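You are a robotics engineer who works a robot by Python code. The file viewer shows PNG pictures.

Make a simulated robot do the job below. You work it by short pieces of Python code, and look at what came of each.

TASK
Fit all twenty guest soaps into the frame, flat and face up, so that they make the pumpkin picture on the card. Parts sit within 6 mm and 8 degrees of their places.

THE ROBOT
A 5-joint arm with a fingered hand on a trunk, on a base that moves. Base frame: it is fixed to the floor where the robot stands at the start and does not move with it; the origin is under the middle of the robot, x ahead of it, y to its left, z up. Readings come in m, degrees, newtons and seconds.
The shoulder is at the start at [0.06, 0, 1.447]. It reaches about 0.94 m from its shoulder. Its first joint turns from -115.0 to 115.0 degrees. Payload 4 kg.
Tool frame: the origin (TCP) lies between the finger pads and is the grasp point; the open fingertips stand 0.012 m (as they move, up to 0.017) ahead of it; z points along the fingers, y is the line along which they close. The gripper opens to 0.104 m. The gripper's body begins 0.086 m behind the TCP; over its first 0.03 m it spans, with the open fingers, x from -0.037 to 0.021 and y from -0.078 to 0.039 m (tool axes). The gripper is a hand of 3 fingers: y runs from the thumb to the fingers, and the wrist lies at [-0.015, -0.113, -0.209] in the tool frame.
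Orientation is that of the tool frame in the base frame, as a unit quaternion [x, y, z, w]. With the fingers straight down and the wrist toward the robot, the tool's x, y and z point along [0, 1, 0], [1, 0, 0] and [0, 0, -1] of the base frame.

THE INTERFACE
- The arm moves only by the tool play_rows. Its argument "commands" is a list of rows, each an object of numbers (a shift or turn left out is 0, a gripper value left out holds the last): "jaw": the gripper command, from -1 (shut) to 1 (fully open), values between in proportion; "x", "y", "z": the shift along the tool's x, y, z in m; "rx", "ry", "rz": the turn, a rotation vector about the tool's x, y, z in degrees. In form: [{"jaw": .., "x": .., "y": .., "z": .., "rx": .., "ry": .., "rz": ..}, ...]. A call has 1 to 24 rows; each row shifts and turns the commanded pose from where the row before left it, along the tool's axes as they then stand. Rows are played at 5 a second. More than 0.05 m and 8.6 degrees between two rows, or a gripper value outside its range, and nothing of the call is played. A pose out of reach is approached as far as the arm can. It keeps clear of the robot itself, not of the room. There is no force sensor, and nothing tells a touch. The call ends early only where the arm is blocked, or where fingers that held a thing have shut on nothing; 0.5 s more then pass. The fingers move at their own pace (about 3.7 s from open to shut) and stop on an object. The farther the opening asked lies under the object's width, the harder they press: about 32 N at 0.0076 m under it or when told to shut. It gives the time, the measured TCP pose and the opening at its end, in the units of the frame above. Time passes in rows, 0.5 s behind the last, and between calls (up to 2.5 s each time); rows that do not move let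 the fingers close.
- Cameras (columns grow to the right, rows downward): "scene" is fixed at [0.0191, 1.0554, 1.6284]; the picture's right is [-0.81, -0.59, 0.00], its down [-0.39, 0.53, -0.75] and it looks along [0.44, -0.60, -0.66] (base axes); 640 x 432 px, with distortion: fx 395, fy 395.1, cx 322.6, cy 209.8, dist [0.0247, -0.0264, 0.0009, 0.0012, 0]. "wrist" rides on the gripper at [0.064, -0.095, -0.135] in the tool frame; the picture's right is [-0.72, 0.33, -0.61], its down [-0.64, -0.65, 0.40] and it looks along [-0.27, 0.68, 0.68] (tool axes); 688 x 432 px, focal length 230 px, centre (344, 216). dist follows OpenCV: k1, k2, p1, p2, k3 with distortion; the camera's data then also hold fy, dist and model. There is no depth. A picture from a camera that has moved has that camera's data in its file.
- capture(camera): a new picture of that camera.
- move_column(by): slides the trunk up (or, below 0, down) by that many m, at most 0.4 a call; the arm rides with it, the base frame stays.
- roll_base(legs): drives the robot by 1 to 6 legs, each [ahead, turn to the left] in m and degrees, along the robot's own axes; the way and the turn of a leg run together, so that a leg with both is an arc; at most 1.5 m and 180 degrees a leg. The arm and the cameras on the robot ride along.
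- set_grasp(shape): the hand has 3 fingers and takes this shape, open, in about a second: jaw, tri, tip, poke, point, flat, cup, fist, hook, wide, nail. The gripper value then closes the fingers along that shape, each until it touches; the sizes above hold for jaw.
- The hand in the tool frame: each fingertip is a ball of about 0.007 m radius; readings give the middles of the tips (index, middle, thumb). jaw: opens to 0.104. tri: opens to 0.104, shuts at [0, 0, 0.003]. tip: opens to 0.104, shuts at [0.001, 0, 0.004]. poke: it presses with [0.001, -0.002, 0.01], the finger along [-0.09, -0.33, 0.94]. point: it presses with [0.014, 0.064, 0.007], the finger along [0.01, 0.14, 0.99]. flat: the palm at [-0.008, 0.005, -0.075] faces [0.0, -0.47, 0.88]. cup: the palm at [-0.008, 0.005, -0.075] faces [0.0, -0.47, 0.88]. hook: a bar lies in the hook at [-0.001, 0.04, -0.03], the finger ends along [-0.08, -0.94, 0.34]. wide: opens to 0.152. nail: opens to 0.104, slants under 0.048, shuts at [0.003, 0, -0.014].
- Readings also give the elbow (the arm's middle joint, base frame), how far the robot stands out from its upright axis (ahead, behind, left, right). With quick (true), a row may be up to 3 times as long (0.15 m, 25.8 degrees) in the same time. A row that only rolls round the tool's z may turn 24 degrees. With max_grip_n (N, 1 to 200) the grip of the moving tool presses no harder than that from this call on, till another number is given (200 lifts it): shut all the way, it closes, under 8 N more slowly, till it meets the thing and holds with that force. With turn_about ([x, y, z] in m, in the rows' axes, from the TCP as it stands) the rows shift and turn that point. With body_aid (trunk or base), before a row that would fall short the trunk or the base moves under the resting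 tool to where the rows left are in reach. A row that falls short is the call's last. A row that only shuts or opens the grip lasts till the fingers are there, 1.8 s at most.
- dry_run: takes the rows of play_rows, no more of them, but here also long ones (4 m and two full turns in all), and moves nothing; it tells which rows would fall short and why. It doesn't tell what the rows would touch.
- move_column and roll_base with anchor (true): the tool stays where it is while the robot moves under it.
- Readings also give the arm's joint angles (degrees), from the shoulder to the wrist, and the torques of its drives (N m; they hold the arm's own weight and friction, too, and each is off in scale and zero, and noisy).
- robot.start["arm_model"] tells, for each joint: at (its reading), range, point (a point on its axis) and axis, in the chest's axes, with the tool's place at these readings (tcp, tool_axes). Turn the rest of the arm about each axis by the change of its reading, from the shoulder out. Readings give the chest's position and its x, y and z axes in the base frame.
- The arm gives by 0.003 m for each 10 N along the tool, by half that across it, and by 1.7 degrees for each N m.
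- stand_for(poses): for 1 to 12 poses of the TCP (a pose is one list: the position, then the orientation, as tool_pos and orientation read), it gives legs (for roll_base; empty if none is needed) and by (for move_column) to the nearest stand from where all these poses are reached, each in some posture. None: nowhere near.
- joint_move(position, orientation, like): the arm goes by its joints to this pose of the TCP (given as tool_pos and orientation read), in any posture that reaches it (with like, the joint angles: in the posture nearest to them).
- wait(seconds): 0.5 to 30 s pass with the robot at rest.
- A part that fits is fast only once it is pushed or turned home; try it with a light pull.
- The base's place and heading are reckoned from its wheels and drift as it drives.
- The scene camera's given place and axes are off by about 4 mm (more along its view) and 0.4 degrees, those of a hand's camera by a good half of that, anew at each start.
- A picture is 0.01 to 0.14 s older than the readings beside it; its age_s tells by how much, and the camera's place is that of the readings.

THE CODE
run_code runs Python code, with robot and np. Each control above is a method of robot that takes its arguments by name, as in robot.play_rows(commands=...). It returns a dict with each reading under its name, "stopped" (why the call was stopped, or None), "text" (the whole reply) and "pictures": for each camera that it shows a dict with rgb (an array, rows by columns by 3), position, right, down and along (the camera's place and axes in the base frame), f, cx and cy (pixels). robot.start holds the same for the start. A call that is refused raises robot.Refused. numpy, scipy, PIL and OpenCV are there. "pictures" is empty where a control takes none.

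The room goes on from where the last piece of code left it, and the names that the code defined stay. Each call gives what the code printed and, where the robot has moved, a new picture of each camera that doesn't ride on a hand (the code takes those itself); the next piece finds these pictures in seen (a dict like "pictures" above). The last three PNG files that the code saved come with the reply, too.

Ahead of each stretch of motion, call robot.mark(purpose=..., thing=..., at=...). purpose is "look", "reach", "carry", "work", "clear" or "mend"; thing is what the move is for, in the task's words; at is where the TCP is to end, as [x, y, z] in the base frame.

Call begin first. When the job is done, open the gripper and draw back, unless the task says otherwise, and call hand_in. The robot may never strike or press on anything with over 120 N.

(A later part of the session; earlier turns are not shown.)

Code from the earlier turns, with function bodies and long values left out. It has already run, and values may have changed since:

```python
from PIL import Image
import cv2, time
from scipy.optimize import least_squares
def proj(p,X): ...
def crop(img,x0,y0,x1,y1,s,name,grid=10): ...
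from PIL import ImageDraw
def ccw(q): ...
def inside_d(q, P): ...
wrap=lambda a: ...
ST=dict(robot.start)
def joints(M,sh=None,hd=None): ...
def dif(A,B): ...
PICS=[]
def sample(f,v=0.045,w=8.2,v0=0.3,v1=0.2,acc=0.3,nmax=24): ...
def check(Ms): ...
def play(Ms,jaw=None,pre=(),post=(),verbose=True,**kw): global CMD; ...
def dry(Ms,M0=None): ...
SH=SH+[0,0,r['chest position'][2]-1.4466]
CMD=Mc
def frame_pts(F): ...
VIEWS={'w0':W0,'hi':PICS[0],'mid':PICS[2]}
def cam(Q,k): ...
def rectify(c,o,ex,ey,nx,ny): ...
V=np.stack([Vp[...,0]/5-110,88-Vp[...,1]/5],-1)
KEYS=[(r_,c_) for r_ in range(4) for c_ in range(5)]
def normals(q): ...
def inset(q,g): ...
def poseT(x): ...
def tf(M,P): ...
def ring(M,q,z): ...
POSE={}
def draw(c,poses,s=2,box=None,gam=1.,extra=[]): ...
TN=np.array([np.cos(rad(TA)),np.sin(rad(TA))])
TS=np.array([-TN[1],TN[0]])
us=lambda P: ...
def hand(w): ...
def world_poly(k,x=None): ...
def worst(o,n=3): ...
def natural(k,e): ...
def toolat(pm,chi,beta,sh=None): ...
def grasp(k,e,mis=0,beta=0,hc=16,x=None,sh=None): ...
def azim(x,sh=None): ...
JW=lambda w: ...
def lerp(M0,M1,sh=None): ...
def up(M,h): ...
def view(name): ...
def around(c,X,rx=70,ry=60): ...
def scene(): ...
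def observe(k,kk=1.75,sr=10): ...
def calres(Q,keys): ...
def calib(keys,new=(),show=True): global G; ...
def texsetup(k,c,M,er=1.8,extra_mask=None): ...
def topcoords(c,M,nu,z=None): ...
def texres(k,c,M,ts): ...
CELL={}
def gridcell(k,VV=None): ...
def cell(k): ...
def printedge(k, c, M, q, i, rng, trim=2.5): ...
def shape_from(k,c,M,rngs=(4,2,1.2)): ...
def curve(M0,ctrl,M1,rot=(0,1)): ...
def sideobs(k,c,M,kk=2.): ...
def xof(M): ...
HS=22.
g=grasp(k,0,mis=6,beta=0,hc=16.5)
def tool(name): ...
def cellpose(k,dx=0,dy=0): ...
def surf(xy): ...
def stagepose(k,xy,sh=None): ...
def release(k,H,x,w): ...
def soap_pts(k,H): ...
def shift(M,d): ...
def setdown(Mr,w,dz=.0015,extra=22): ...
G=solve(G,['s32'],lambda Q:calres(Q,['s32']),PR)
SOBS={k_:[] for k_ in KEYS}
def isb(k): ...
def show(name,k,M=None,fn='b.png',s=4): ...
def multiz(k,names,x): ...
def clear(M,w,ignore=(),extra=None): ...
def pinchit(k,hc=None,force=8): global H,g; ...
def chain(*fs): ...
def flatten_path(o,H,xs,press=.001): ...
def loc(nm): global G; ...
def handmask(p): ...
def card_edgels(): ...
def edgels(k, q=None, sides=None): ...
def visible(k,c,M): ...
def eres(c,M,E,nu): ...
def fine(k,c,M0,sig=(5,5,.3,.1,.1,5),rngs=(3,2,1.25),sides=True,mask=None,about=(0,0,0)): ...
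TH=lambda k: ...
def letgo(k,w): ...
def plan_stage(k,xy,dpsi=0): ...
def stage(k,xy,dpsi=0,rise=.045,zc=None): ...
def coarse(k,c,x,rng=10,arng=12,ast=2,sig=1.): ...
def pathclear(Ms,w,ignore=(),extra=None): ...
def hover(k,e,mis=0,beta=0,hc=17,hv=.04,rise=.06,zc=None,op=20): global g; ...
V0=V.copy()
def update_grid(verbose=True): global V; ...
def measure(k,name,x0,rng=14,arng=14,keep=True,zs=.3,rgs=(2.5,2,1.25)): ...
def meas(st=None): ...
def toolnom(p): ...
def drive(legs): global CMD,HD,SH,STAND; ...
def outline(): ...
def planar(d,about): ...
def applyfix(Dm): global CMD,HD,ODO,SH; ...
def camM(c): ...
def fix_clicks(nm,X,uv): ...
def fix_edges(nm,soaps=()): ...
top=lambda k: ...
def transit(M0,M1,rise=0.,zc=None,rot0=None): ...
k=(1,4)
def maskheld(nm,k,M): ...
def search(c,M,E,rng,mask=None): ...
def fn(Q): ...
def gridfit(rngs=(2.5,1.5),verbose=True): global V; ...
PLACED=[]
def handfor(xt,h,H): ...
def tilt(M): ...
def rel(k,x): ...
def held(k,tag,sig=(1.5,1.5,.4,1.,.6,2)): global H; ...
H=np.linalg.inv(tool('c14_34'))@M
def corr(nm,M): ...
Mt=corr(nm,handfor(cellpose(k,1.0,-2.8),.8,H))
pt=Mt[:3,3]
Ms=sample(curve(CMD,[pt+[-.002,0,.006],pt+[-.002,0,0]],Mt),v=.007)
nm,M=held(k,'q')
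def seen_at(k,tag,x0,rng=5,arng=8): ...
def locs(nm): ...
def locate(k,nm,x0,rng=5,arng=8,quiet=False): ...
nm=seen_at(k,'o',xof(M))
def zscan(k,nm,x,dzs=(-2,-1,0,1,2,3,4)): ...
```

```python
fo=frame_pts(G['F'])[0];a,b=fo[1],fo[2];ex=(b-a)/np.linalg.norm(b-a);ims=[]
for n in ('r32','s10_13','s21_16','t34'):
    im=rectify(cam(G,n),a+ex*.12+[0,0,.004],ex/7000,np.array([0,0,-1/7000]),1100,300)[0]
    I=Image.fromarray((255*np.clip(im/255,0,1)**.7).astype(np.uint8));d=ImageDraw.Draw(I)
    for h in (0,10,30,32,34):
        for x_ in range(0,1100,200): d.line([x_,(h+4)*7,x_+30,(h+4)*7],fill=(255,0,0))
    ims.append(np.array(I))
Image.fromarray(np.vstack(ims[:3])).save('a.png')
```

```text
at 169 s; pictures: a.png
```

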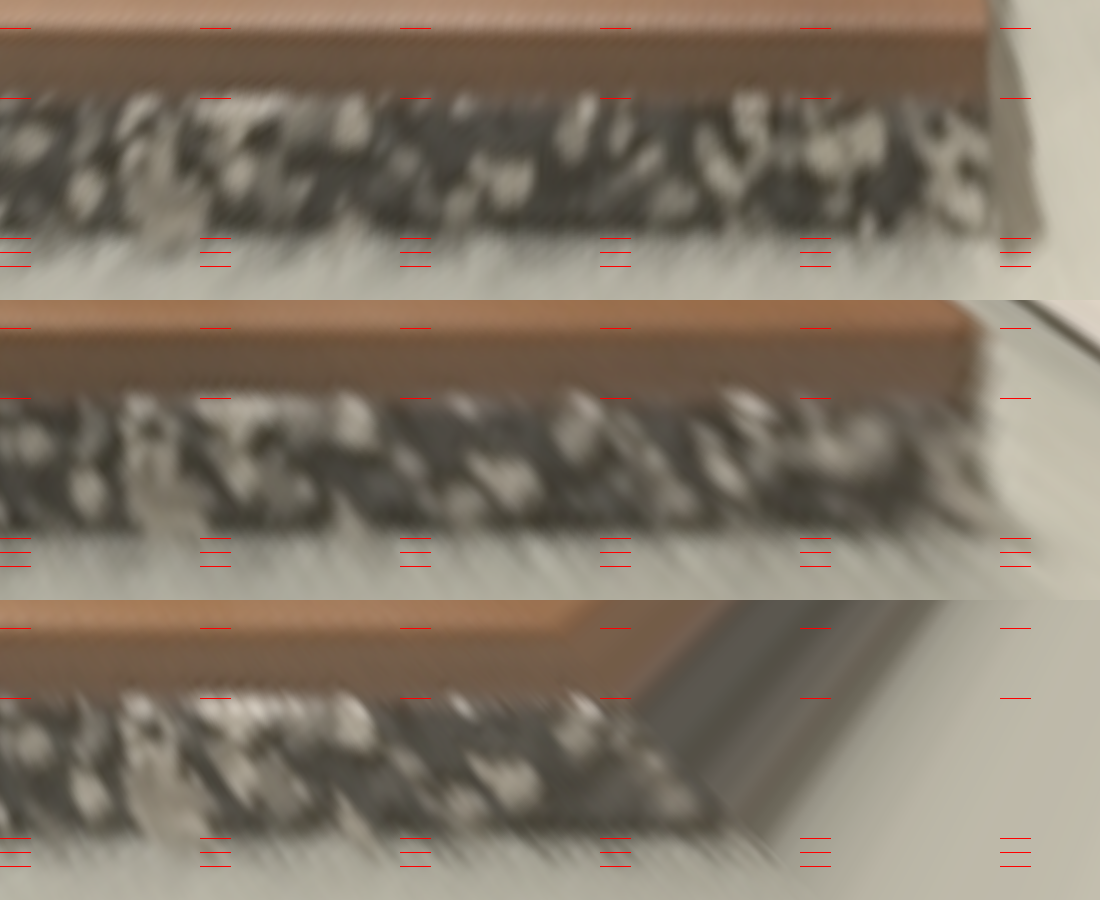

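```python
_hand=hand
def hand(w):
    h=w/2+.007;return np.vstack([_hand(w),[[0,h+.001,.0105,.002],[0,-h-.002,.0095,.002]]])
XY=lambda u,s_:tuple((u*TN+s_*TS)*1000)
def preview(k,e,xy,mis=0,beta=0):
    global g,H
    g=grasp(k,e,mis,beta,17);H=np.linalg.inv(g['M'])@poseT(POSE[k]);print(k,'phi',round(g['phi']),np.round(g['fr']),end=' ')
    try: plan_stage(k,xy)
    except Exception as ex: print('none')
SPOT={(0,4):XY(.62,.35),(2,2):XY(.535,.35),(0,2):XY(.703,.35),(1,3):XY(.70,.44),(0,0):XY(.617,.44),(1,2):XY(.50,.54),(2,0):XY(.535,.45)}
preview((0,4),0,SPOT[(0,4)],0,2);preview((2,2),0,SPOT[(2,2)],-8,2);preview((0,2),0,SPOT[(0,2)],-6,2);preview((1,3),2,SPOT[(1,3)],0,-4);preview((0,0),2,SPOT[(0,0)],0,2);preview((1,2),2,SPOT[(1,2)],0,2);preview((2,0),0,SPOT[(2,0)],0,2)
k=(0,4);nm=hover(k,0,beta=1,hc=17.5);POSE[k]=measure(k,nm,POSE[k]);show(nm,k)
```

```text
(0, 4) phi -14 [ 5. -5.] [(0, 36.3, array([ 7., 61., 80., 48., 79.]), [('trayL', 0.4), ('trayLrim', 8.0)])]
(2, 2) phi -27 [-13.  -7.] [(0, 44.5, array([ 8., 65., 76., 68., 61.]), [('trayL', -1.8), ('trayLrim', -1.5)])]
(0, 2) phi -21 [ -3. -14.] [(0, 35.9, array([ 7., 88., 24., 85., 81.]), [('trayL', 0.8), ('trayLrim', 6.8)])]
(1, 3) phi -14 [-11.  11.] [(2, 44.3, array([ -11.,   60.,   82.,   19., -105.]), [('trayL', 0.9), ('table', 8.9)])]
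(0, 0) phi 1 [ 5. -5.] [(2, 34.9, array([-13.,  62.,  77.,  45., -93.]), [('trayL', 0.5), ('table', 8.5)])]
(1, 2) phi -13 [ 2. -2.] [(2, 34.5, array([-30.,  49., 107.,  15., -90.]), [('trayL', 0.8), ('table', 8.8)])]
(2, 0) phi -1 [-1.  1.] [(0, 35.6, array([ -5.,  51., 101.,  29.,  69.]), [('trayL', 0.3), ('table', 8.3)])]
phi -15 w 39.8 fr [ 5. -5.] [('trayL', 8.1), ((0, 4), 8.9), ('trayLrim', 13.1)]
rows 13 t 172.4 err [ 2.85  0.31 -0.98] [ 0.028  0.071 -0.112] w 0.0598 chest z 1.245
(0, 4) h04_39 coarse 0.54 x [538.2 668.  148.8 868.6] moved [ 0.2  0.1 -1.2 -0.5] n 218 [19, 14, 6, 14] mad 0.17 dq 3.1
at 172 s; pictures: scene, b.png
```

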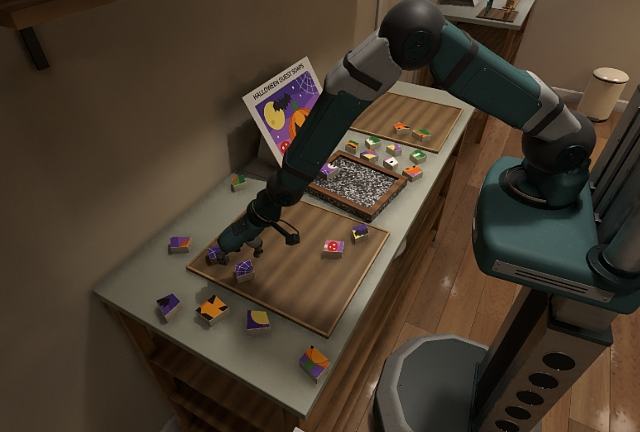

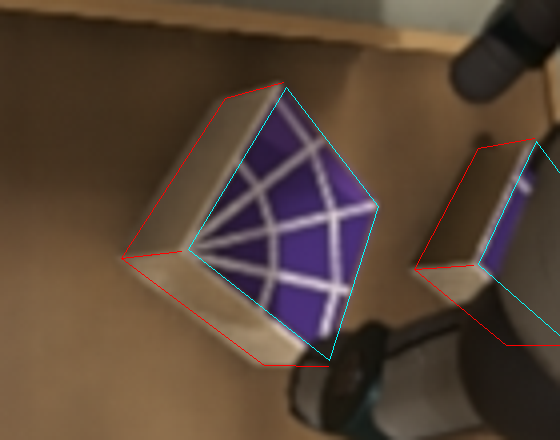

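```python
SPOT={(0,4):XY(.61,.365),(2,0):XY(.527,.365),(0,2):XY(.693,.365),(2,2):XY(.52,.47),(1,3):XY(.695,.455),(0,0):XY(.61,.46),(1,2):XY(.46,.56)}
POSE[(0,3)]=POSE[(0,3)]
for k_ in ((0,0),(2,2),(0,2)): POSE[k_]=measure(k_,nm,POSE[k_],keep=False)
nm,M=pinchit(k,force=6);assert ST['gripper_width']>.028
nm=stage(k,SPOT[k],rise=.05);draw(cam(G,nm),POSE,1).save('a.png')
k=(0,2);nm=hover(k,0,mis=-6,beta=1,hc=17.5);POSE[k]=measure(k,nm,POSE[k]);show(nm,k)
```

```text
(0, 0) h04_39 coarse 0.47 x [416.4 749.6 -47.3 860.9] moved [-1.6  0.9  0.7 -0.2] n 44 [16, 18, 16, 18] mad 0.12 dq 0.6
(2, 2) h04_39 coarse 0.6 x [ 514.3  785.4 -178.4  861.1] moved [-1.3  1.4  0.6  0. ] n 85 [18, 20, 20, 19] mad 0.11 dq 1.2
(0, 2) h04_39 coarse 0.49 x [608.  836.5 175.8 861.1] moved [-1.5  0.9  3.8  0. ] n 54 [11, 9, 15, 18] mad 0.2 dq 1.4
[('trayL', 8.0), ((0, 4), 8.5), ('trayLrim', 13.6)]
rows 6 t 175.3 err [-1.03 -0.62 -0.18] [ 0.227  0.062 -0.195] w 0.0339 chest z 1.245
w 40.6 {'d': array([ 0.51, -0.2 ,  0.12, -0.08, -0.13,  0.84]), 'sd': array([0.22, 0.21, 0.22, 0.19, 0.18, 0.13]), 'n': [202, 41, 0, 4, 16], 'mad': 0.24} tips [[-2.0, -22.1, 17.3], [3.3, 29.3, 18.2]] [-3.4 -7.6]
[(0, 37.3, array([ 5., 60., 82., 47., 79.]), [('trayL', 1.0), ('table', 9.0)])]
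carry [('trayL', 28.8), ((0, 3), 36.4), ('table', 36.8)]
end [('trayLrim', 21.5), ('frame', 51.3), ('floor', 54.4)]
rows 9 t 182.4 err [-0.74 -0.95  0.71] [ 0.013 -0.242 -0.186] w 0.0639 chest z 1.245
(0, 4) s04_41 coarse 0.46 x [559.7 435.1  17.4 869.2] moved [ 1.  -4.4  0.6  0.1] n 218 [13, 16, 17, 19] mad 0.29 dq 1.3
phi -25 w 40.1 fr [ -3. -14.] [((0, 2), 7.8), ('table', 8.5), ((2, 2), 35.4)]
rows 23 t 187.5 err [0.24 0.16 0.85] [ 0.028  0.129 -0.   ] w 0.0584 chest z 1.245
(0, 2) h02_42 coarse 0.55 x [607.1 836.6 174.1 860.9] moved [-0.9  0.2 -1.7 -0.2] n 55 [14, 10, 20, 18] mad 0.15 dq 1.2
at 187 s; pictures: scene, a.png, b.png
```

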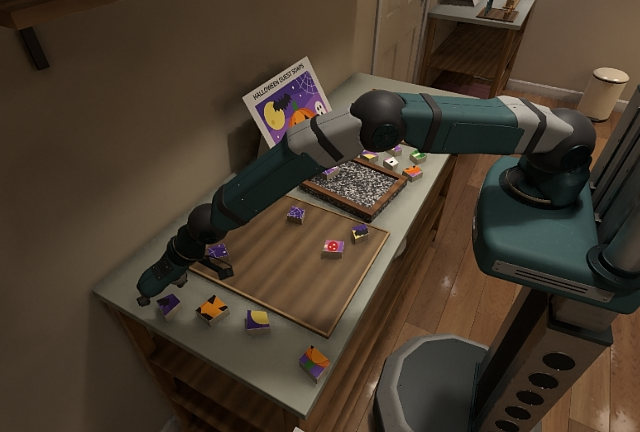

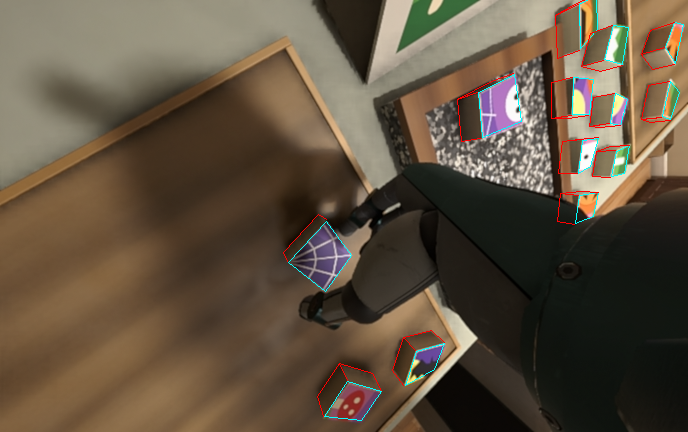

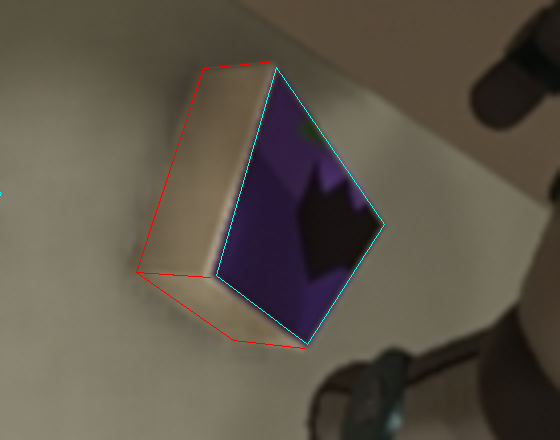

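```python
SH[2]=1.2466
nm,M=pinchit(k,force=6);assert ST['gripper_width']>.028
nm=stage(k,SPOT[k],rise=.05);show(nm,k,fn='a.png')
k=(2,2);nm=hover(k,0,mis=-8,beta=1,hc=17.5);POSE[k]=measure(k,nm,POSE[k]);show(nm,k)
```

```text
[((0, 2), 7.2), ('table', 8.4), ((2, 2), 34.9)]
rows 6 t 190.5 err [ 0.06 -0.14 -0.99] [-0.284  0.014  0.152] w 0.0345 chest z 1.245
w 40.4 {'d': array([-1.04, -1.51, -0.07,  0.03, -0.35, -1.01]), 'sd': array([0.36, 0.23, 0.25, 0.25, 0.23, 0.31]), 'n': [47, 32, 0, 3, 18], 'mad': 0.14} tips [[-1.8, -21.0, 17.2], [7.7, 28.8, 18.7]] [-2.6 -7.6]
[(0, 37.8, array([ 5., 92., 16., 91., 77.]), [('trayL', 1.9), ('table', 9.9)])]
carry [((0, 3), 8.9), ('trayL', 28.0), ('trayLrim', 28.7)]
end [('trayLrim', 20.2), ('card', 42.5), ((0, 4), 49.9)]
rows 9 t 197.9 err [ 1.63  1.1  -0.02] [-0.047  0.026 -0.361] w 0.0618 chest z 1.245
(0, 2) s02_44 coarse 0.28 x [643.9 446.   12.6 869.2] moved [ 2.8 -4.1 -4.1  0.1] n 55 [11, 20, 20, 20] mad 0.16 dq 1.3
phi -28 w 53.5 fr [-13.  -7.] [((2, 2), 7.6), ('table', 8.5), ('trayLrim', 21.2)]
rows 24 t 203.2 err [-0.39 -0.32  1.21] [ 0.058  0.106 -0.135] w 0.0758 chest z 1.2452
(2, 2) h22_45 coarse 0.6 x [ 514.2  785.3 -178.7  860.9] moved [-0.  -0.1 -0.3 -0.2] n 85 [19, 20, 20, 19] mad 0.1 dq 0.9
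at 203 s; pictures: scene, a.png, b.png
```

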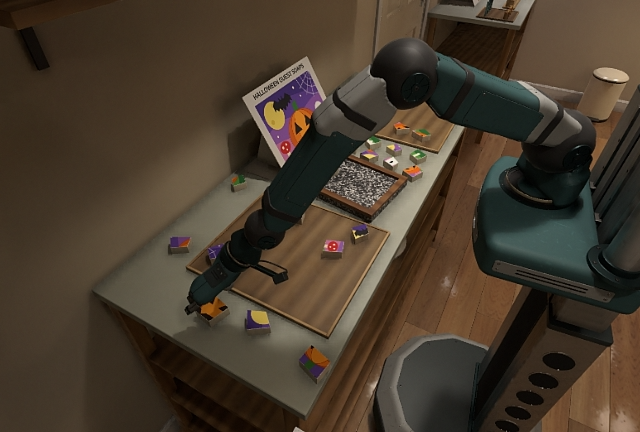

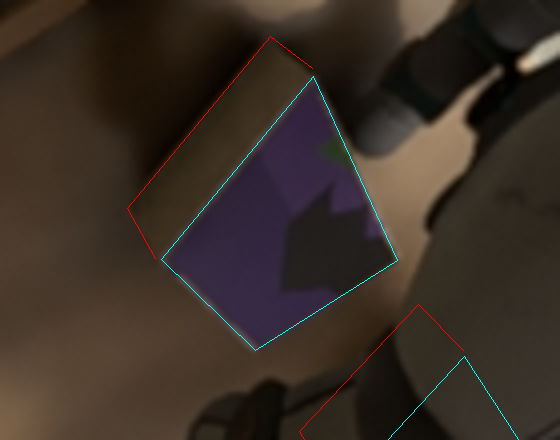

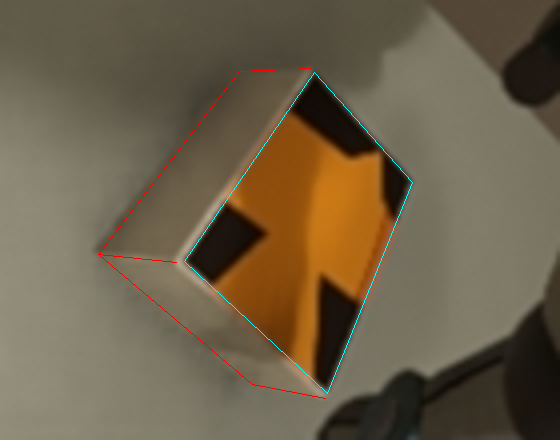

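```python
for sp,dp in ((XY(.61,.475),0),(XY(.61,.475),-10),(XY(.54,.48),0),(XY(.54,.48),-10)):
    g_=grasp(k,0,-8,1,17.5);H=np.linalg.inv(g_['M'])@poseT(POSE[k]);xs=stagepose(k,sp);xs[2]+=dp
    print([(o['e'],o['eps'],o['ok'],worst(clear(o['M'],.054,[k],soap_pts(k,H)),5)) for o in release(k,H,xs,53.5)])
```

```text
[(0, 44.8, True, [('trayL', -1.6), ('table', 6.4), ((0, 4), 19.6), ((0, 2), 23.4), ('trayLrim', 66.5)])]
[(0, 39.2, True, [('trayL', -0.0), ('table', 8.0), ((0, 4), 12.7), ((0, 2), 19.9), ('trayLrim', 81.2)])]
[(0, 45.3, True, [('trayL', -1.7), ('table', 6.3), ((0, 4), 29.4), ((2, 0), 42.4), ((0, 2), 56.0)])]
[(0, 39.5, True, [('trayL', -0.0), ('table', 8.0), ((0, 4), 26.3), ((2, 0), 41.0), ((0, 2), 69.3)])]
at 203 s; pictures: none, as the robot has not moved
```

```python
SPOT[(2,2)]=XY(.54,.48);SPOT[(1,3)]=XY(.70,.45);SPOT[(0,0)]=XY(.625,.455)
nm,M=pinchit(k,force=6);assert ST['gripper_width']>.028
nm=stage(k,SPOT[k],dpsi=-3,rise=.055);show(nm,k,fn='a.png')
k=(1,3);preview(k,2,SPOT[k],-3,-3);print(joints(g['M']))
nm=hover(k,2,mis=-3,beta=-4,hc=17);POSE[k]=measure(k,nm,POSE[k]);show(nm,k)
```

```text
[('table', 8.5), ((2, 2), 9.0), ('trayLrim', 19.9)]
rows 6 t 206.6 err [-0.35 -1.26  0.49] [-0.156  0.038  0.138] w 0.0486 chest z 1.2451
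w 52.6 {'d': array([ 1.15,  2.16,  0.18,  0.05,  0.03, -1.03]), 'sd': array([0.32, 0.19, 0.22, 0.19, 0.15, 0.16]), 'n': [63, 37, 0, 13, 18], 'mad': 0.16} tips [[-9.5, -33.3, 15.9], [4.2, 29.3, 18.7]] [-5.6 -6. ]
[(0, 43.7, array([-7., 69., 67., 72., 64.]), [('trayL', -2.3), ('table', 5.7)])]
carry [('trayL', 28.5), ('trayLrim', 31.9), ('table', 36.5)]
end [((0, 4), 35.9), ((2, 0), 60.8), ((0, 2), 65.5)]
rows 9 t 213.8 err [-0.44 -0.46  0.13] [-0.142 -0.088 -0.204] w 0.0736 chest z 1.2451
(2, 2) s22_47 coarse 0.48 x [478.2 542.   36.  868.7] moved [ 3.6 -2.7 -3.2 -0.4] n 85 [17, 20, 18, 19] mad 0.1 dq 0.7
(1, 3) phi -11 [-14.   7.] [(2, 42.5, array([ -12.,   61.,   81.,   20., -101.]), [('trayL', 1.0), ('table', 9.0)])]
(array([-14.878 ,  89.1737,  28.3818,  21.0835, -17.2562]), np.float64(0.6911570279125113))
phi -12 w 49.4 fr [-14.   7.] [('table', 6.1), ((1, 3), 8.5), ('trayLrim', 20.5)]
rows 17 t 217.6 err [-0.09  0.07 -0.16] [-0.057  0.036 -0.032] w 0.0708 chest z 1.2452
(1, 3) h13_48 coarse 0.41 x [736.9 702.1 -46.4 861.2] moved [-2.9  3.9 -1.4  0.1] n 77 [18, 19, 12, 17] mad 0.15 dq 1.3
at 218 s; pictures: scene, a.png, b.png
```

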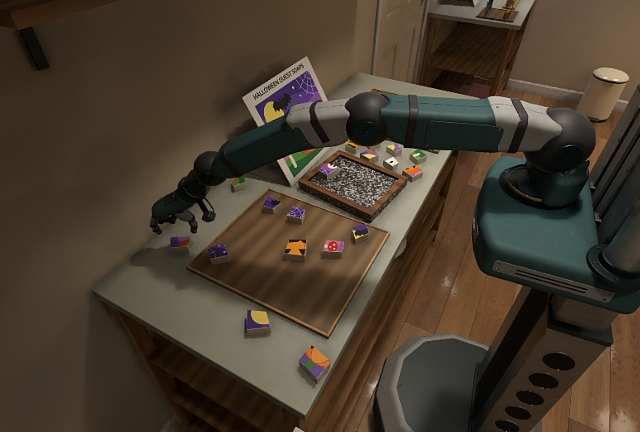

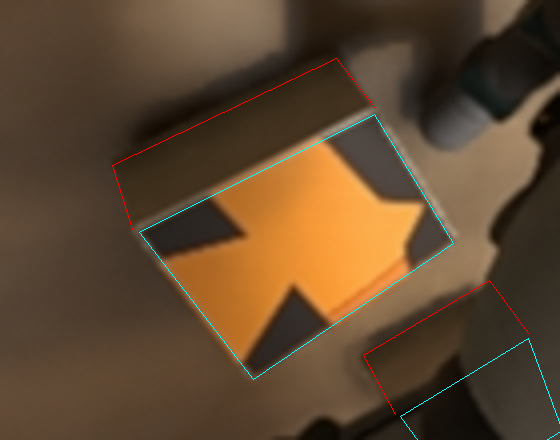

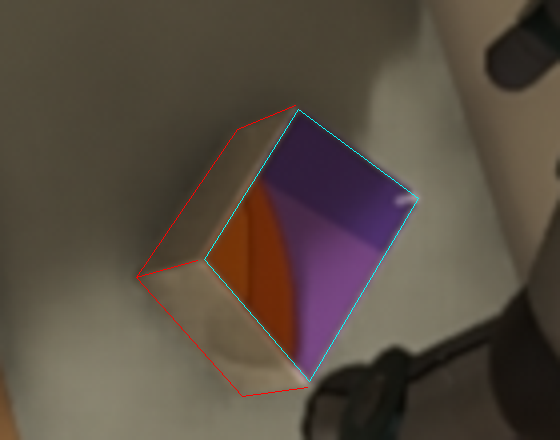

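```python
nm,M=pinchit(k,force=6);assert ST['gripper_width']>.028
nm=stage(k,SPOT[k],rise=.06);show(nm,k,fn='a.png')
POSE[(0,3)]=measure((0,3),nm,POSE[(0,3)])
k=(0,0);nm=hover(k,2,beta=1,hc=17.5);POSE[k]=measure(k,nm,POSE[k]);show(nm,k)
```

```text
[('table', 6.0), ((1, 3), 9.5), ('trayLrim', 17.1)]
rows 6 t 220.8 err [1.39 0.05 1.91] [ 0.01  -0.063 -0.189] w 0.0436 chest z 1.2451
w 48.5 {'d': array([-0.02, -0.4 ,  0.31,  0.37,  0.31, -0.5 ]), 'sd': array([0.22, 0.26, 0.27, 0.22, 0.23, 0.21]), 'n': [70, 46, 0, 21, 18], 'mad': 0.24} tips [[3.2, 26.9, 18.3], [-0.0, -32.3, 16.4]] [-4.1 -7.2]
[(2, 42.4, array([-12.,  62.,  77.,  25., -98.]), [('trayL', 0.7), ('table', 8.7)])]
carry [('trayL', 28.8), ((0, 3), 29.5), ('trayLrim', 35.2)]
end [((0, 2), 49.9), ((0, 3), 55.9), ('trayLrim', 60.1)]
rows 22 t 226.0 err [ 0.13 -0.05 -0.76] [ 0.006 -0.09   0.135] w 0.0696 chest z 1.2451
(1, 3) s13_50 coarse 0.36 x [630.7 545.   26.2 869.1] moved [-6.4  9.7 -2.6 -0. ] n 75 [20, 12, 8, 20] mad 0.14 dq 0.7
numpy/_core/fromnumeric.py:3860: RuntimeWarning: Mean of empty slice.
  return _methods._mean(a, axis=axis, dtype=dtype,
numpy/_core/_methods.py:144: RuntimeWarning: invalid value encountered in scalar divide
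  ret = ret.dtype.type(ret / rcount)
(0, 3) s13_50 coarse 0.0 x [614.6 651.3  37.  869.1] moved [-14. -14. -14.   0.] n 0 [0, 0, 0, 0] mad nan dq 0.2
phi 0 w 45.1 fr [ 5. -5.] [('table', 7.8), ((0, 0), 8.9), ('trayLrim', 10.7)]
rows 13 t 229.1 err [ 1.42 -1.74 -0.39] [-0.125 -0.108  0.082] w 0.0661 chest z 1.2452
(0, 0) h00_51 coarse 0.51 x [417.2 750.8 -47.3 861. ] moved [ 0.8  1.2  0.  -0.1] n 44 [15, 15, 17, 14] mad 0.12 dq 0.9
at 229 s; pictures: scene, a.png, b.png
```

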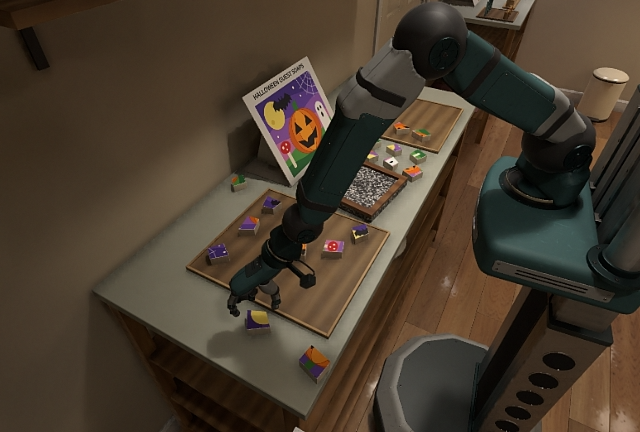

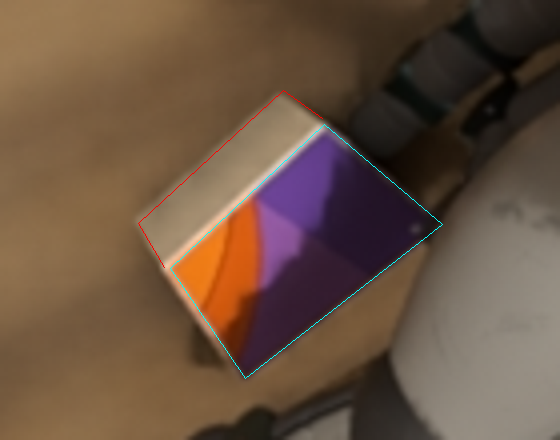

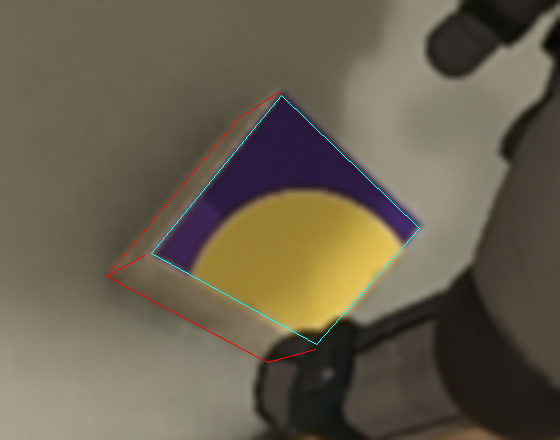

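```python
POSE[(0,3)]=POSE[(0,3)]+[14,14,14,0];SOBS[(0,3)]=[];del CELL[(0,3)]
SPOT[(0,0)]=XY(.612,.545);SPOT[(1,2)]=XY(.465,.555)
nm,M=pinchit(k,force=6);assert ST['gripper_width']>.028
nm=stage(k,SPOT[k],rise=.055);show(nm,k,fn='a.png')
k=(1,2);nm=hover(k,2,beta=1,hc=17.5);POSE[k]=measure(k,nm,POSE[k]);show(nm,k)
```

```text
[('table', 7.8), ((0, 0), 9.7), ('trayLrim', 11.2)]
rows 6 t 232.3 err [ 1.03 -1.02  0.11] [-0.128  0.048 -0.167] w 0.039 chest z 1.2451
w 44.2 {'d': array([ 0.48, -0.05,  0.14,  0.14,  0.01, -0.06]), 'sd': array([0.16, 0.23, 0.28, 0.24, 0.28, 0.22]), 'n': [37, 43, 0, 9, 5], 'mad': 0.2} tips [[-1.7, 26.0, 16.6], [3.7, -29.8, 18.9]] [-5.1 -6.8]
[(2, 35.7, array([-23.,  67.,  67.,  50., -93.]), [('trayL', 0.6), ('table', 8.6)])]
carry [('trayL', 28.8), ('trayLrim', 31.9), ((0, 3), 33.3)]
end [('trayLrim', 44.6), ((2, 2), 45.5), ((0, 3), 48.3)]
rows 23 t 237.8 err [-0.08 -0.44 -0.33] [-0.071 -0.024 -0.166] w 0.0649 chest z 1.2451
(0, 0) s00_53 coarse 0.4 x [535.3 622.9  36.1 869.2] moved [-2.5  4.6 -0.5  0.1] n 42 [19, 12, 13, 20] mad 0.13 dq 1.4
phi -13 w 43.3 fr [ 2. -2.] [('table', 8.0), ((1, 2), 8.9), ('trayLrim', 22.6)]
rows 11 t 240.5 err [-0.25 -0.56  0.6 ] [-0.065  0.079  0.041] w 0.0648 chest z 1.2452
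(1, 2) h12_54 coarse 0.43 x [259.1 749.8  -0.3 860.9] moved [-1.4  0.4 -0.3 -0.2] n 132 [15, 12, 16, 16] mad 0.13 dq 1.6
at 241 s; pictures: scene, a.png, b.png
```

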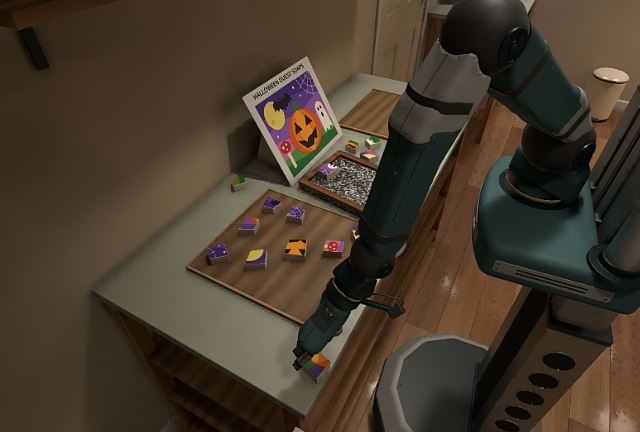

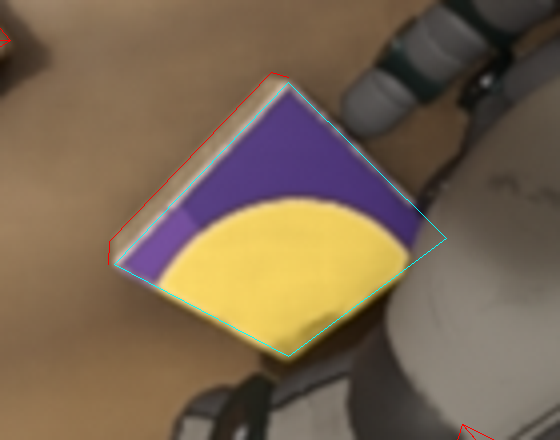

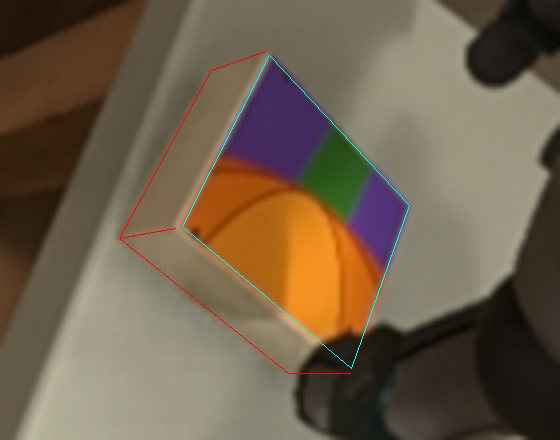

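```python
SPOT[(2,0)]=XY(.518,.368)
nm,M=pinchit(k,force=6);assert ST['gripper_width']>.028
nm=stage(k,SPOT[k],rise=.055);show(nm,k,fn='a.png')
k=(2,0);nm=hover(k,0,beta=1,hc=17.5);POSE[k]=measure(k,nm,POSE[k]);show(nm,k)
```

```text
[('table', 8.0), ((1, 2), 10.0), ('trayLrim', 22.1)]
rows 6 t 243.6 err [ 0.84 -0.62  1.3 ] [-0.173  0.241 -0.286] w 0.0383 chest z 1.2451
w 42.3 {'d': array([ 1.62, -1.22,  0.37,  0.19,  0.21,  0.5 ]), 'sd': array([0.24, 0.21, 0.25, 0.23, 0.19, 0.19]), 'n': [95, 39, 0, 18, 18], 'mad': 0.22} tips [[3.0, 27.7, 17.2], [-5.0, -24.7, 18.2]] [-4.1 -6.5]
[(2, 35.0, array([-34.,  47., 113.,  10., -90.]), [('trayL', 0.7), ('table', 8.7)])]
carry [('trayL', 28.8), ('trayLrim', 32.7), ('table', 36.8)]
end [('trayLrim', 39.1), ((2, 2), 57.4), ((2, 0), 76.7)]
rows 19 t 247.8 err [-0.75 -1.28 -0.52] [-0.022 -0.044  0.122] w 0.0612 chest z 1.2451
(1, 2) s12_56 coarse 0.29 x [387.2 612.1  47.4 869. ] moved [-3.5  2.5 -1.9 -0.1] n 130 [16, 8, 15, 18] mad 0.14 dq 1.1
phi -1 w 49.4 fr [-1.  1.] [('trayL', 7.7), ((2, 0), 8.7), ((0, 1), 13.6)]
rows 17 t 251.5 err [ 1.05 -0.12  0.91] [-0.096 -0.011 -0.033] w 0.0685 chest z 1.2452
(2, 0) h20_57 coarse 0.45 x [405.  482.9 118.5 868.5] moved [ 0.9  0.6  0.5 -0.6] n 127 [15, 19, 12, 14] mad 0.11 dq 2.3
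at 252 s; pictures: scene, a.png, b.png
```

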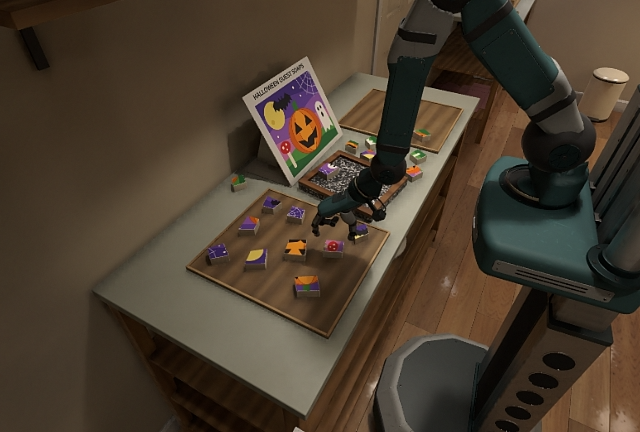

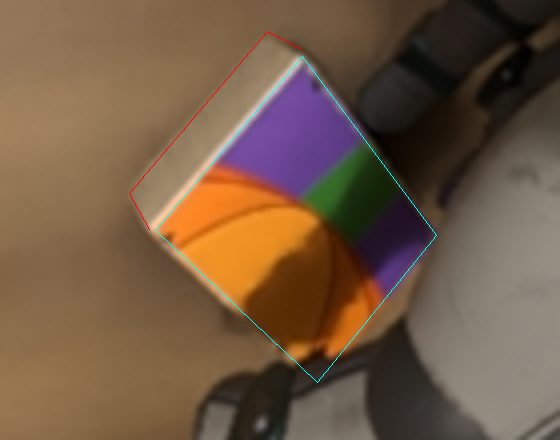

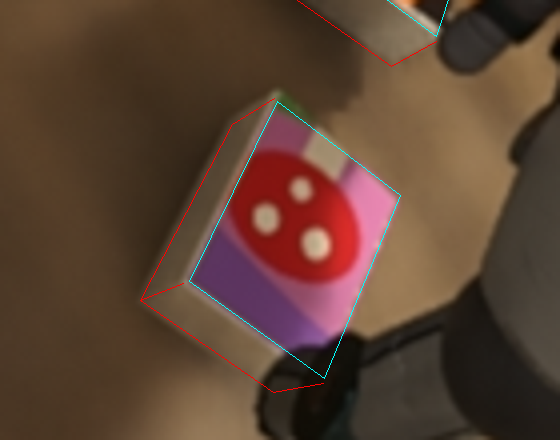

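```python
nm,M=pinchit(k,force=6);assert ST['gripper_width']>.028
nm=stage(k,SPOT[k],rise=.04);draw(cam(G,nm),POSE,1).save('a.png')
for k_,n in (((0,1),'s04_41'),((0,1),nm),((0,3),'h13_48')):
    if texsetup(k_,cam(G,n),poseT(POSE[k_])) is not None:
        POSE[k_]=measure(k_,n,POSE[k_],rng=8,arng=8)
update_grid();CELL.clear();GP=gridfit(verbose=False)
for k_ in KEYS:
    if k_ not in PLACED: print(k_,round(wrap(POSE[k_][2]-stagepose(k_,POSE[k_][:2])[2]),1),end='; ')
```

```text
[('trayL', 7.8), ((2, 0), 9.1), ((0, 1), 13.7)]
rows 6 t 254.5 err [-0.24  0.12  1.31] [-0.098  0.024 -0.21 ] w 0.0442 chest z 1.2451
w 47.7 {'d': array([ 0.76, -0.28,  0.51,  0.08, -0.3 ,  0.49]), 'sd': array([0.15, 0.19, 0.22, 0.19, 0.21, 0.23]), 'n': [123, 40, 5, 28, 3], 'mad': 0.14} tips [[-3.7, -26.0, 17.0], [-2.1, 33.4, 18.5]] [-4.6 -7.2]
[(0, 37.5, array([  5.,  48., 108.,  28.,  66.]), [('trayL', 1.2), ('table', 9.2)])]
carry [('trayL', 28.8), ((2, 2), 33.2), ((0, 1), 34.9)]
end [('trayLrim', 27.9), ((0, 4), 44.9), ('frame', 49.6)]
rows 23 t 259.7 err [ 0.06 -0.17 -0.02] [-0.001  0.118 -0.104] w 0.0673 chest z 1.2451
(2, 0) s20_59 coarse 0.35 x [469.2 426.7  33.5 868.9] moved [ 2.2 -4.1  0.9 -0.2] n 129 [12, 18, 19, 19] mad 0.12 dq 0.6
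(0, 1) s04_41 coarse 0.44 x [ 375.6  396.  -121.4  869.2] moved [-1.5  0.1 -1.4  0.1] n 67 [10, 10, 19, 17] mad 0.13 dq 3.0
(0, 1) s20_59 coarse 0.28 x [ 376.4  395.8 -122.   869.1] moved [ 0.8 -0.2 -0.6  0. ] n 53 [12, 18, 8, 6] mad 0.12 dq 0.9
(0, 3) h13_48 coarse 0.38 x [627.9 665.9  51.7 868.7] moved [-0.7  0.6  0.7 -0.4] n 65 [18, 5, 16, 0] mad 0.15 dq 1.0
inset inner, border [1.0858 0.6449] [0.0452 0.0599] max res 2.380861196819067
inset inner, border, rim top, rim bottom, height [ 1.2969  0.9608  0.5675  0.8622 23.1274] [0.012  0.015  0.0325 0.0796 0.1891]
(0, 0) -1.0; (0, 1) -139.5; (0, 2) -3.7; (0, 3) 17.4; (0, 4) 1.1; (1, 0) -0.3; (1, 1) -0.6; (1, 2) -2.4; (1, 3) -3.6; (2, 0) 1.5; (2, 1) 1.1; (2, 2) -5.8; (2, 3) -0.8; (2, 4) 0.5; (3, 0) 0.7; (3, 1) -57.6; (3, 2) 6.3; (3, 3) -0.4; (3, 4) -1.5;
at 260 s; pictures: scene, a.png
```

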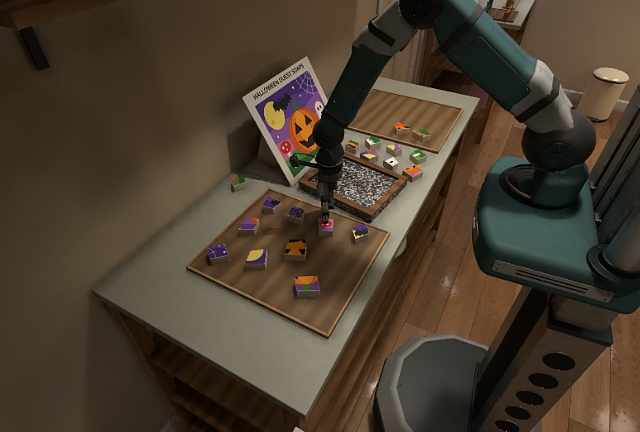

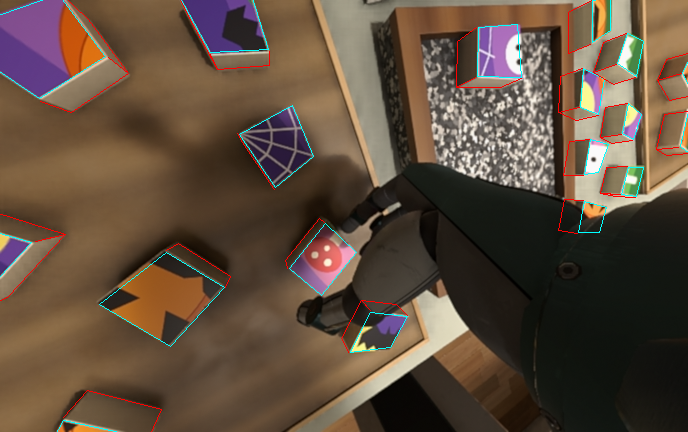

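```python
for A_ in (V,V0):
    A_[0,:,1]=88.33;A_[-1,:,1]=-88.33;A_[:,0,0]=-110.33;A_[:,-1,0]=110.33
GAP=.5;BEV=.8;CELL.clear()
_edgels=edgels
def edgels(k,q=None,sides=None):
    E=_edgels(k,q,sides)
    if sides is not None:
        qb=inset(cell(k),GAP);n=normals(qb);m=E[:,12]==3;E[m,:2]+=.4*n[E[m,13].astype(int)]
    return E
def hover(k,e,mis=0,beta=0,hc=17,hv=.04,rise=.06,zc=None,op=20):
    global g
    g=grasp(k,e,mis,beta,hc);print('phi',round(g['phi']),'w',round(g['w'],1),'fr',np.round(g['fr']),worst(clear(g['M'],(g['w']+op)/1000)))
    Ms=sample(transit(CMD,up(g['M'],hv),rise=rise,zc=zc));pc=pathclear(Ms[1:],max(ST['gripper_width'],(g['w']+op)/1000));check(Ms+[g['M']]);dry(Ms)
    assert min(pc.values())>.003,worst(pc)
    robot.mark(purpose='reach',thing=TH(k),at=g['M'][:3,3].tolist())
    play(Ms,jaw={2:JW(g['w']+op)});nm='h%d%d_%d'%(*k,len(PICS));view(nm);locs(nm);return nm
def pinchit(k,hc=None,force=6):
    global g,H
    g=grasp(k,g['e'],g['mis'],g['beta'],hc or g['hc']);pt=g['M'][:3,3];dz=CMD[2,3]-pt[2]
    Ms=sample(curve(CMD,[pt+[0,0,dz*.66],pt+[0,0,dz*.33]],g['M'],(0,.6)),v=.02,v1=.1);pc=pathclear(Ms,ST['gripper_width']);assert min(pc.values())>.002,worst(pc)
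    play(Ms,post=[{'jaw':-1}],max_grip_n=force);nm='c%d%d_%d'%(*k,len(PICS));view(nm);locs(nm);c=cam(G,nm)
    M,info=fine(k,c,poseT(POSE[k]),sig=(3,3,.25,.3,.3,5));H=np.linalg.inv(tool(nm))@M
    tb=tf(np.linalg.inv(H),np.array(ST['fingertips']))[[0,2]]*1000
    print('w',round(g['w'],1),info['d'],info['n'],info['mad'],'tips z',tb[:,2].round(1),inside_d(inset(cell(k),GAP),tb[:,:2]).round(1))
    assert abs(ST['gripper_width']*1000-g['w']+5)<5 and info['mad']<.45
    return nm,M
def gaps(k,x):
    # joints between soap k at x and its neighbours or the frame's walls: [(name, mm at both ends)]
    q=world_poly(k,x)*1000;fi=ccw(frame_pts(G['F'])[1][:,:2]*1000);n=normals(q);o=[]
    for e,(dr,dc) in enumerate(((1,0),(0,1),(-1,0),(0,-1))):
        kn=(k[0]+dr,k[1]+dc);P=q[[e,(e+1)%4]]
        if isb(k)[e]:
            nf=normals(fi);j=(nf@n[e]).argmax();o.append((e,'wall',(fi[j]-P)@nf[j]))
        elif kn in PLACED:
            qn=world_poly(kn)*1000;j=(e+2)%4;o.append((e,kn,(P-qn[j])@normals(qn)[j]))
    return o
def pg(k,x): return [(nme,v.round(1).tolist()) for e,nme,v in gaps(k,x)]
def target(k,gx,gy,dpsi=0):
    def fn(d):
        x=cellpose(k,*d);x[2]+=dpsi;gg={e:v for e,_,v in gaps(k,x)};return [gg[1].mean()-gx,gg[2].mean()-gy]
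    x=cellpose(k,*least_squares(fn,[0,0]).x);x[2]+=dpsi;return x
def refresh(nm,ks=None,rng=0):
    c=cam(G,nm)
    for k_ in (ks or PLACED):
        M=poseT(POSE[k_]);E=edgels(k_);ii,_,_=search(c,M,E,2)
        if len(ii)<.5*len(E) or np.linalg.norm(c['position']-M[:3,3])>.3: continue
        x=locate(k_,nm,POSE[k_],rng=rng,arng=4,quiet=True);d=x-POSE[k_];POSE[k_]=x
        print(k_,rel(k_,x)[:3].tolist(),'(%.1f)'%np.hypot(*d[:2]),end='; ')
    print()
def preplace(k,xt,h=26,rise=.05):
    Mp=handfor(xt,h,H);print('tilt',tilt(Mp@H),'target rel',rel(k,xt))
    Ms=sample(transit(CMD,Mp,rise=rise,zc=max(Mp[2,3]+.022,.95)),v=.04,v1=.1);pc=pathclear(Ms[2:],g['w']/1000,[k],soap_pts(k,H));check(Ms);dry(Ms);assert min(pc.values())>.0015,worst(pc)
    robot.mark(purpose='carry',thing=TH(k),at=handfor(xt,13,H)[:3,3].tolist())
    play(Ms);nm,M=held(k,'p');refresh(nm);return nm,M
def pic(nm,k,M,fn='b.png',s=4): 
    c=cam(G,nm);draw(c,{**{k_:POSE[k_] for k_ in PLACED},k:M},s,around(c,M[:3,3]+[0,.02,.02],100,80),.8,outline()[28:56]).save(fn)
k=(0,4);nm=hover(k,1,beta=-1,hc=18.3,op=16,rise=.05);POSE[k]=locate(k,nm,POSE[k],10)
nm,M=pinchit(k)
xt=target(k,2.,2.);print(pg(k,xt));nm,M=preplace(k,xt);print(pg(k,xof(M)));pic(nm,k,M)
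```

```text
phi -6 w 40.9 fr [ 3. -3.] [((0, 4), 7.5), ('trayL', 9.7), ('table', 17.7)]
rows 14 t 262.8 err [ 0.02 -0.1  -0.69] [-0.099  0.008  0.098] w 0.0571 chest z 1.2451
(0, 4) score 0.48 n [219, 57, 0, 0, 0] mad 0.16 moved [ 1.06 -0.6   0.27] at [560.8 434.5  17.7 869.1]
rows 6 t 265.8 err [ 0.38 -1.62  0.91] [ 0.143  0.098 -0.168] w 0.0333 chest z 1.2452
w 40.9 [-0.24  0.12  0.02  0.74 -0.35 -0.31] [198, 35, 0, 24, 16] 0.19 tips z [18.3 19.7] [-4.8 -5.5]
[((1, 4), [4.2, 4.0]), ('wall', [2.0, 2.0]), ('wall', [2.0, 2.0])]
tilt [1.4 0.1] target rel [-0.9  -1.24  0.    0.  ]
rows 8 t 267.9 err [ 0.44 -0.64  1.88] [-0.109  0.093  0.14 ] w 0.0339 chest z 1.2452
p04_62 loc [ 0.55 -0.05 -0.05  0.01 -0.1  -0.04] 13 held [-1.06  0.02  0.4  -0.04 -0.19  2.32] [191, 37, 0, 24, 18] 0.19 rel [-1.99 -0.46  2.48 27.63] tilt [ 1.2 -0.1]

[((1, 4), [4.2, 5.7]), ('wall', [2.2, 4.1]), ('wall', [0.3, 2.1])]
at 268 s; pictures: scene, b.png
```

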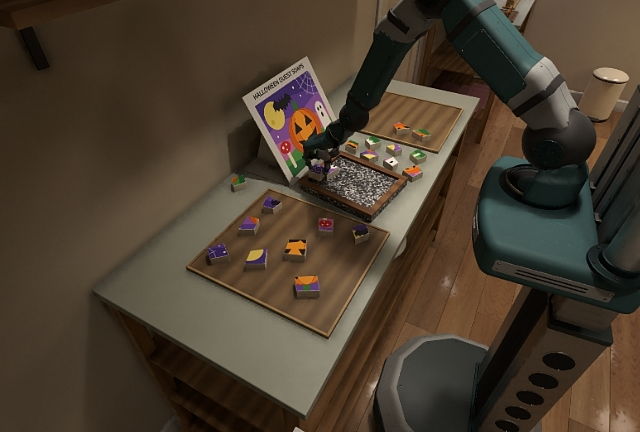

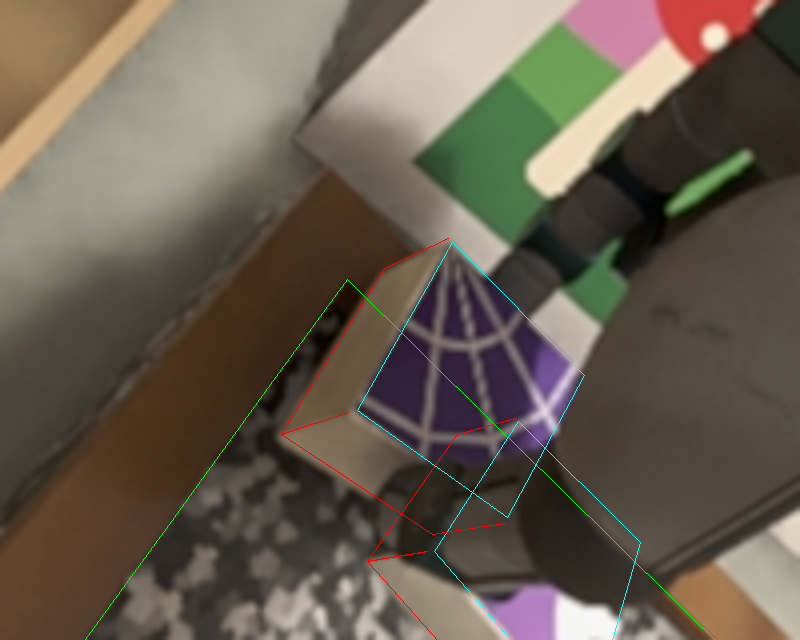

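```python
def insert(nm,k,x0,xt,h):
    M0=corr(nm,handfor(x0,h,H));M1=corr(nm,handfor(xt,h,H));p0=M0[:3,3];dz=CMD[2,3]-p0[2]
    Ms=sample(curve(CMD,[p0+[0,0,dz*.8],p0+[0,0,dz*.3],p0,p0],M1,(0,.35)),v=.008,v1=.05,acc=.12)
    print('tilt',tilt(M1@H),'fingers',worst(clear(M1,g['w']/1000,[k])))
    play(Ms);return held(k,'q')
nm,M=insert(nm,k,target(k,2.2,2.5),target(k,-.5,-.5),3.);print(pg(k,xof(M)),ST['fingertips'],ST['joint torques']);pic(nm,k,M)
```

```text
tilt [3.2 0. ] fingers [('frame', 0.5), ('floor', 11.0), ((1, 4), 14.8)]
rows 9 t 270.1 err [ 0.66 -1.97  0.82] [ 0.011 -0.049  0.056] w 0.038 chest z 1.2451
q04_63 loc [ 0.05 -0.87  0.37 -0.03 -0.13  0.03] 9 held [ 0.82 -0.18  0.05 -2.17 -0.02  0.4 ] [194, 34, 0, 15, 15] 0.18 rel [1.8  0.49 0.36 1.89] tilt [ 0.9 -0.1]
[((1, 4), [6.2, 6.2]), ('wall', [-0.8, -0.6]), ('wall', [0.1, 0.4])] [[0.0013, 0.0231, 0.0041], [-0.0077, -0.0028, -0.0585], [-0.0011, -0.0279, 0.0034]] [0.49, -22.88, -0.35, -3.12, 0.06, -1.12, 0.0]
at 270 s; pictures: scene, b.png
```

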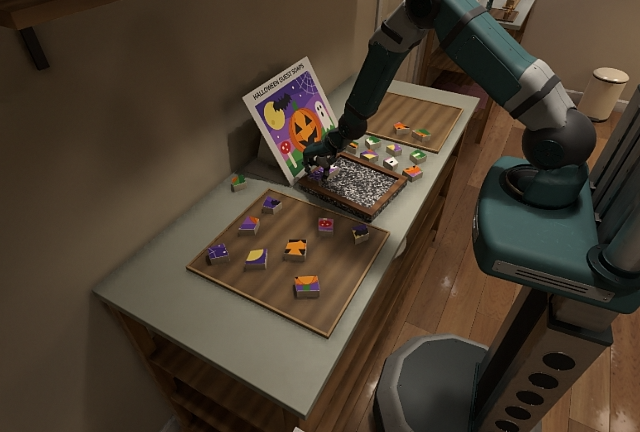

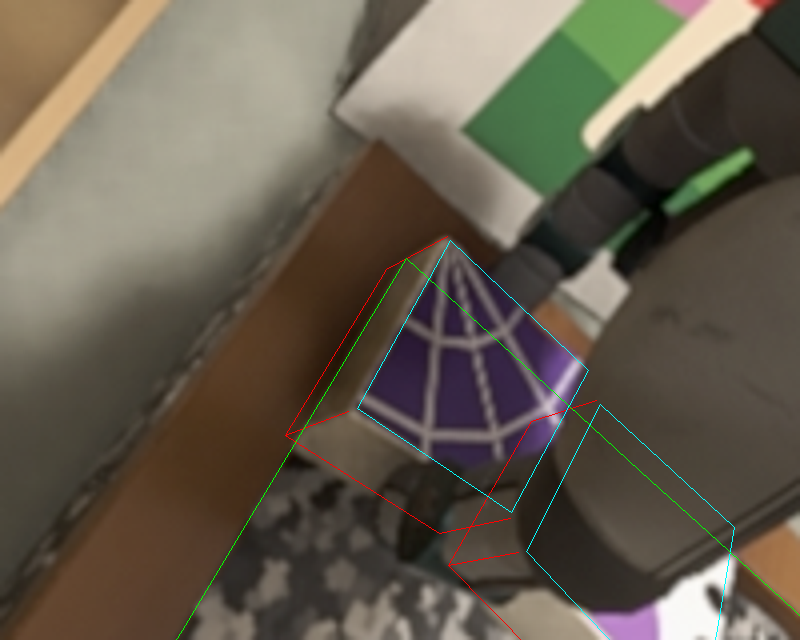

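```python
def drop(k,M,op=12):
    letgo(k,g['w']+op);nm=seen_at(k,'o',xof(M));
    if k not in PLACED: PLACED.append(k)
    refresh(nm,[k_ for k_ in PLACED if k_!=k]);print(G[nm].round(2),pg(k,POSE[k]));return nm
nm=drop(k,M);pic(nm,k,POSE[k])
k=(2,4);nm=hover(k,1,beta=-1,hc=18.3,op=16,rise=.05,hv=.045);POSE[k]=locate(k,nm,POSE[k],10);refresh(nm);print(G[nm]);draw(cam(G,nm),POSE,2,(100,60,460,400),.8).save('a.png')
```

```text
(0, 4) score 0.43 n [209, 32, 0, 0, 0] mad 0.19 moved [ 1.07 -0.84 -0.54] rel [ 2.87 -0.34 -0.18]

[-0.56 -0.43  0.18 -0.04 -0.12  0.03] [((1, 4), [5.7, 5.3]), ('wall', [-1.7, -1.8]), ('wall', [1.2, 1.0])]
Traceback (most recent call last):
  File "code81", line 6, in <module>
    nm=drop(k,M);pic(nm,k,POSE[k])
                 ~~~^^^^^^^^^^^^^^
  File "code79", line 57, in pic
    c=cam(G,nm);draw(c,{**{k_:POSE[k_] for k_ in PLACED},k:M},s,around(c,M[:3,3]+[0,.02,.02],100,80),.8,outline()[28:56]).save(fn)
                                                                         ~^^^^^^
IndexError: too many indices for array: array is 1-dimensional, but 2 were indexed
at 271 s; pictures: scene
```

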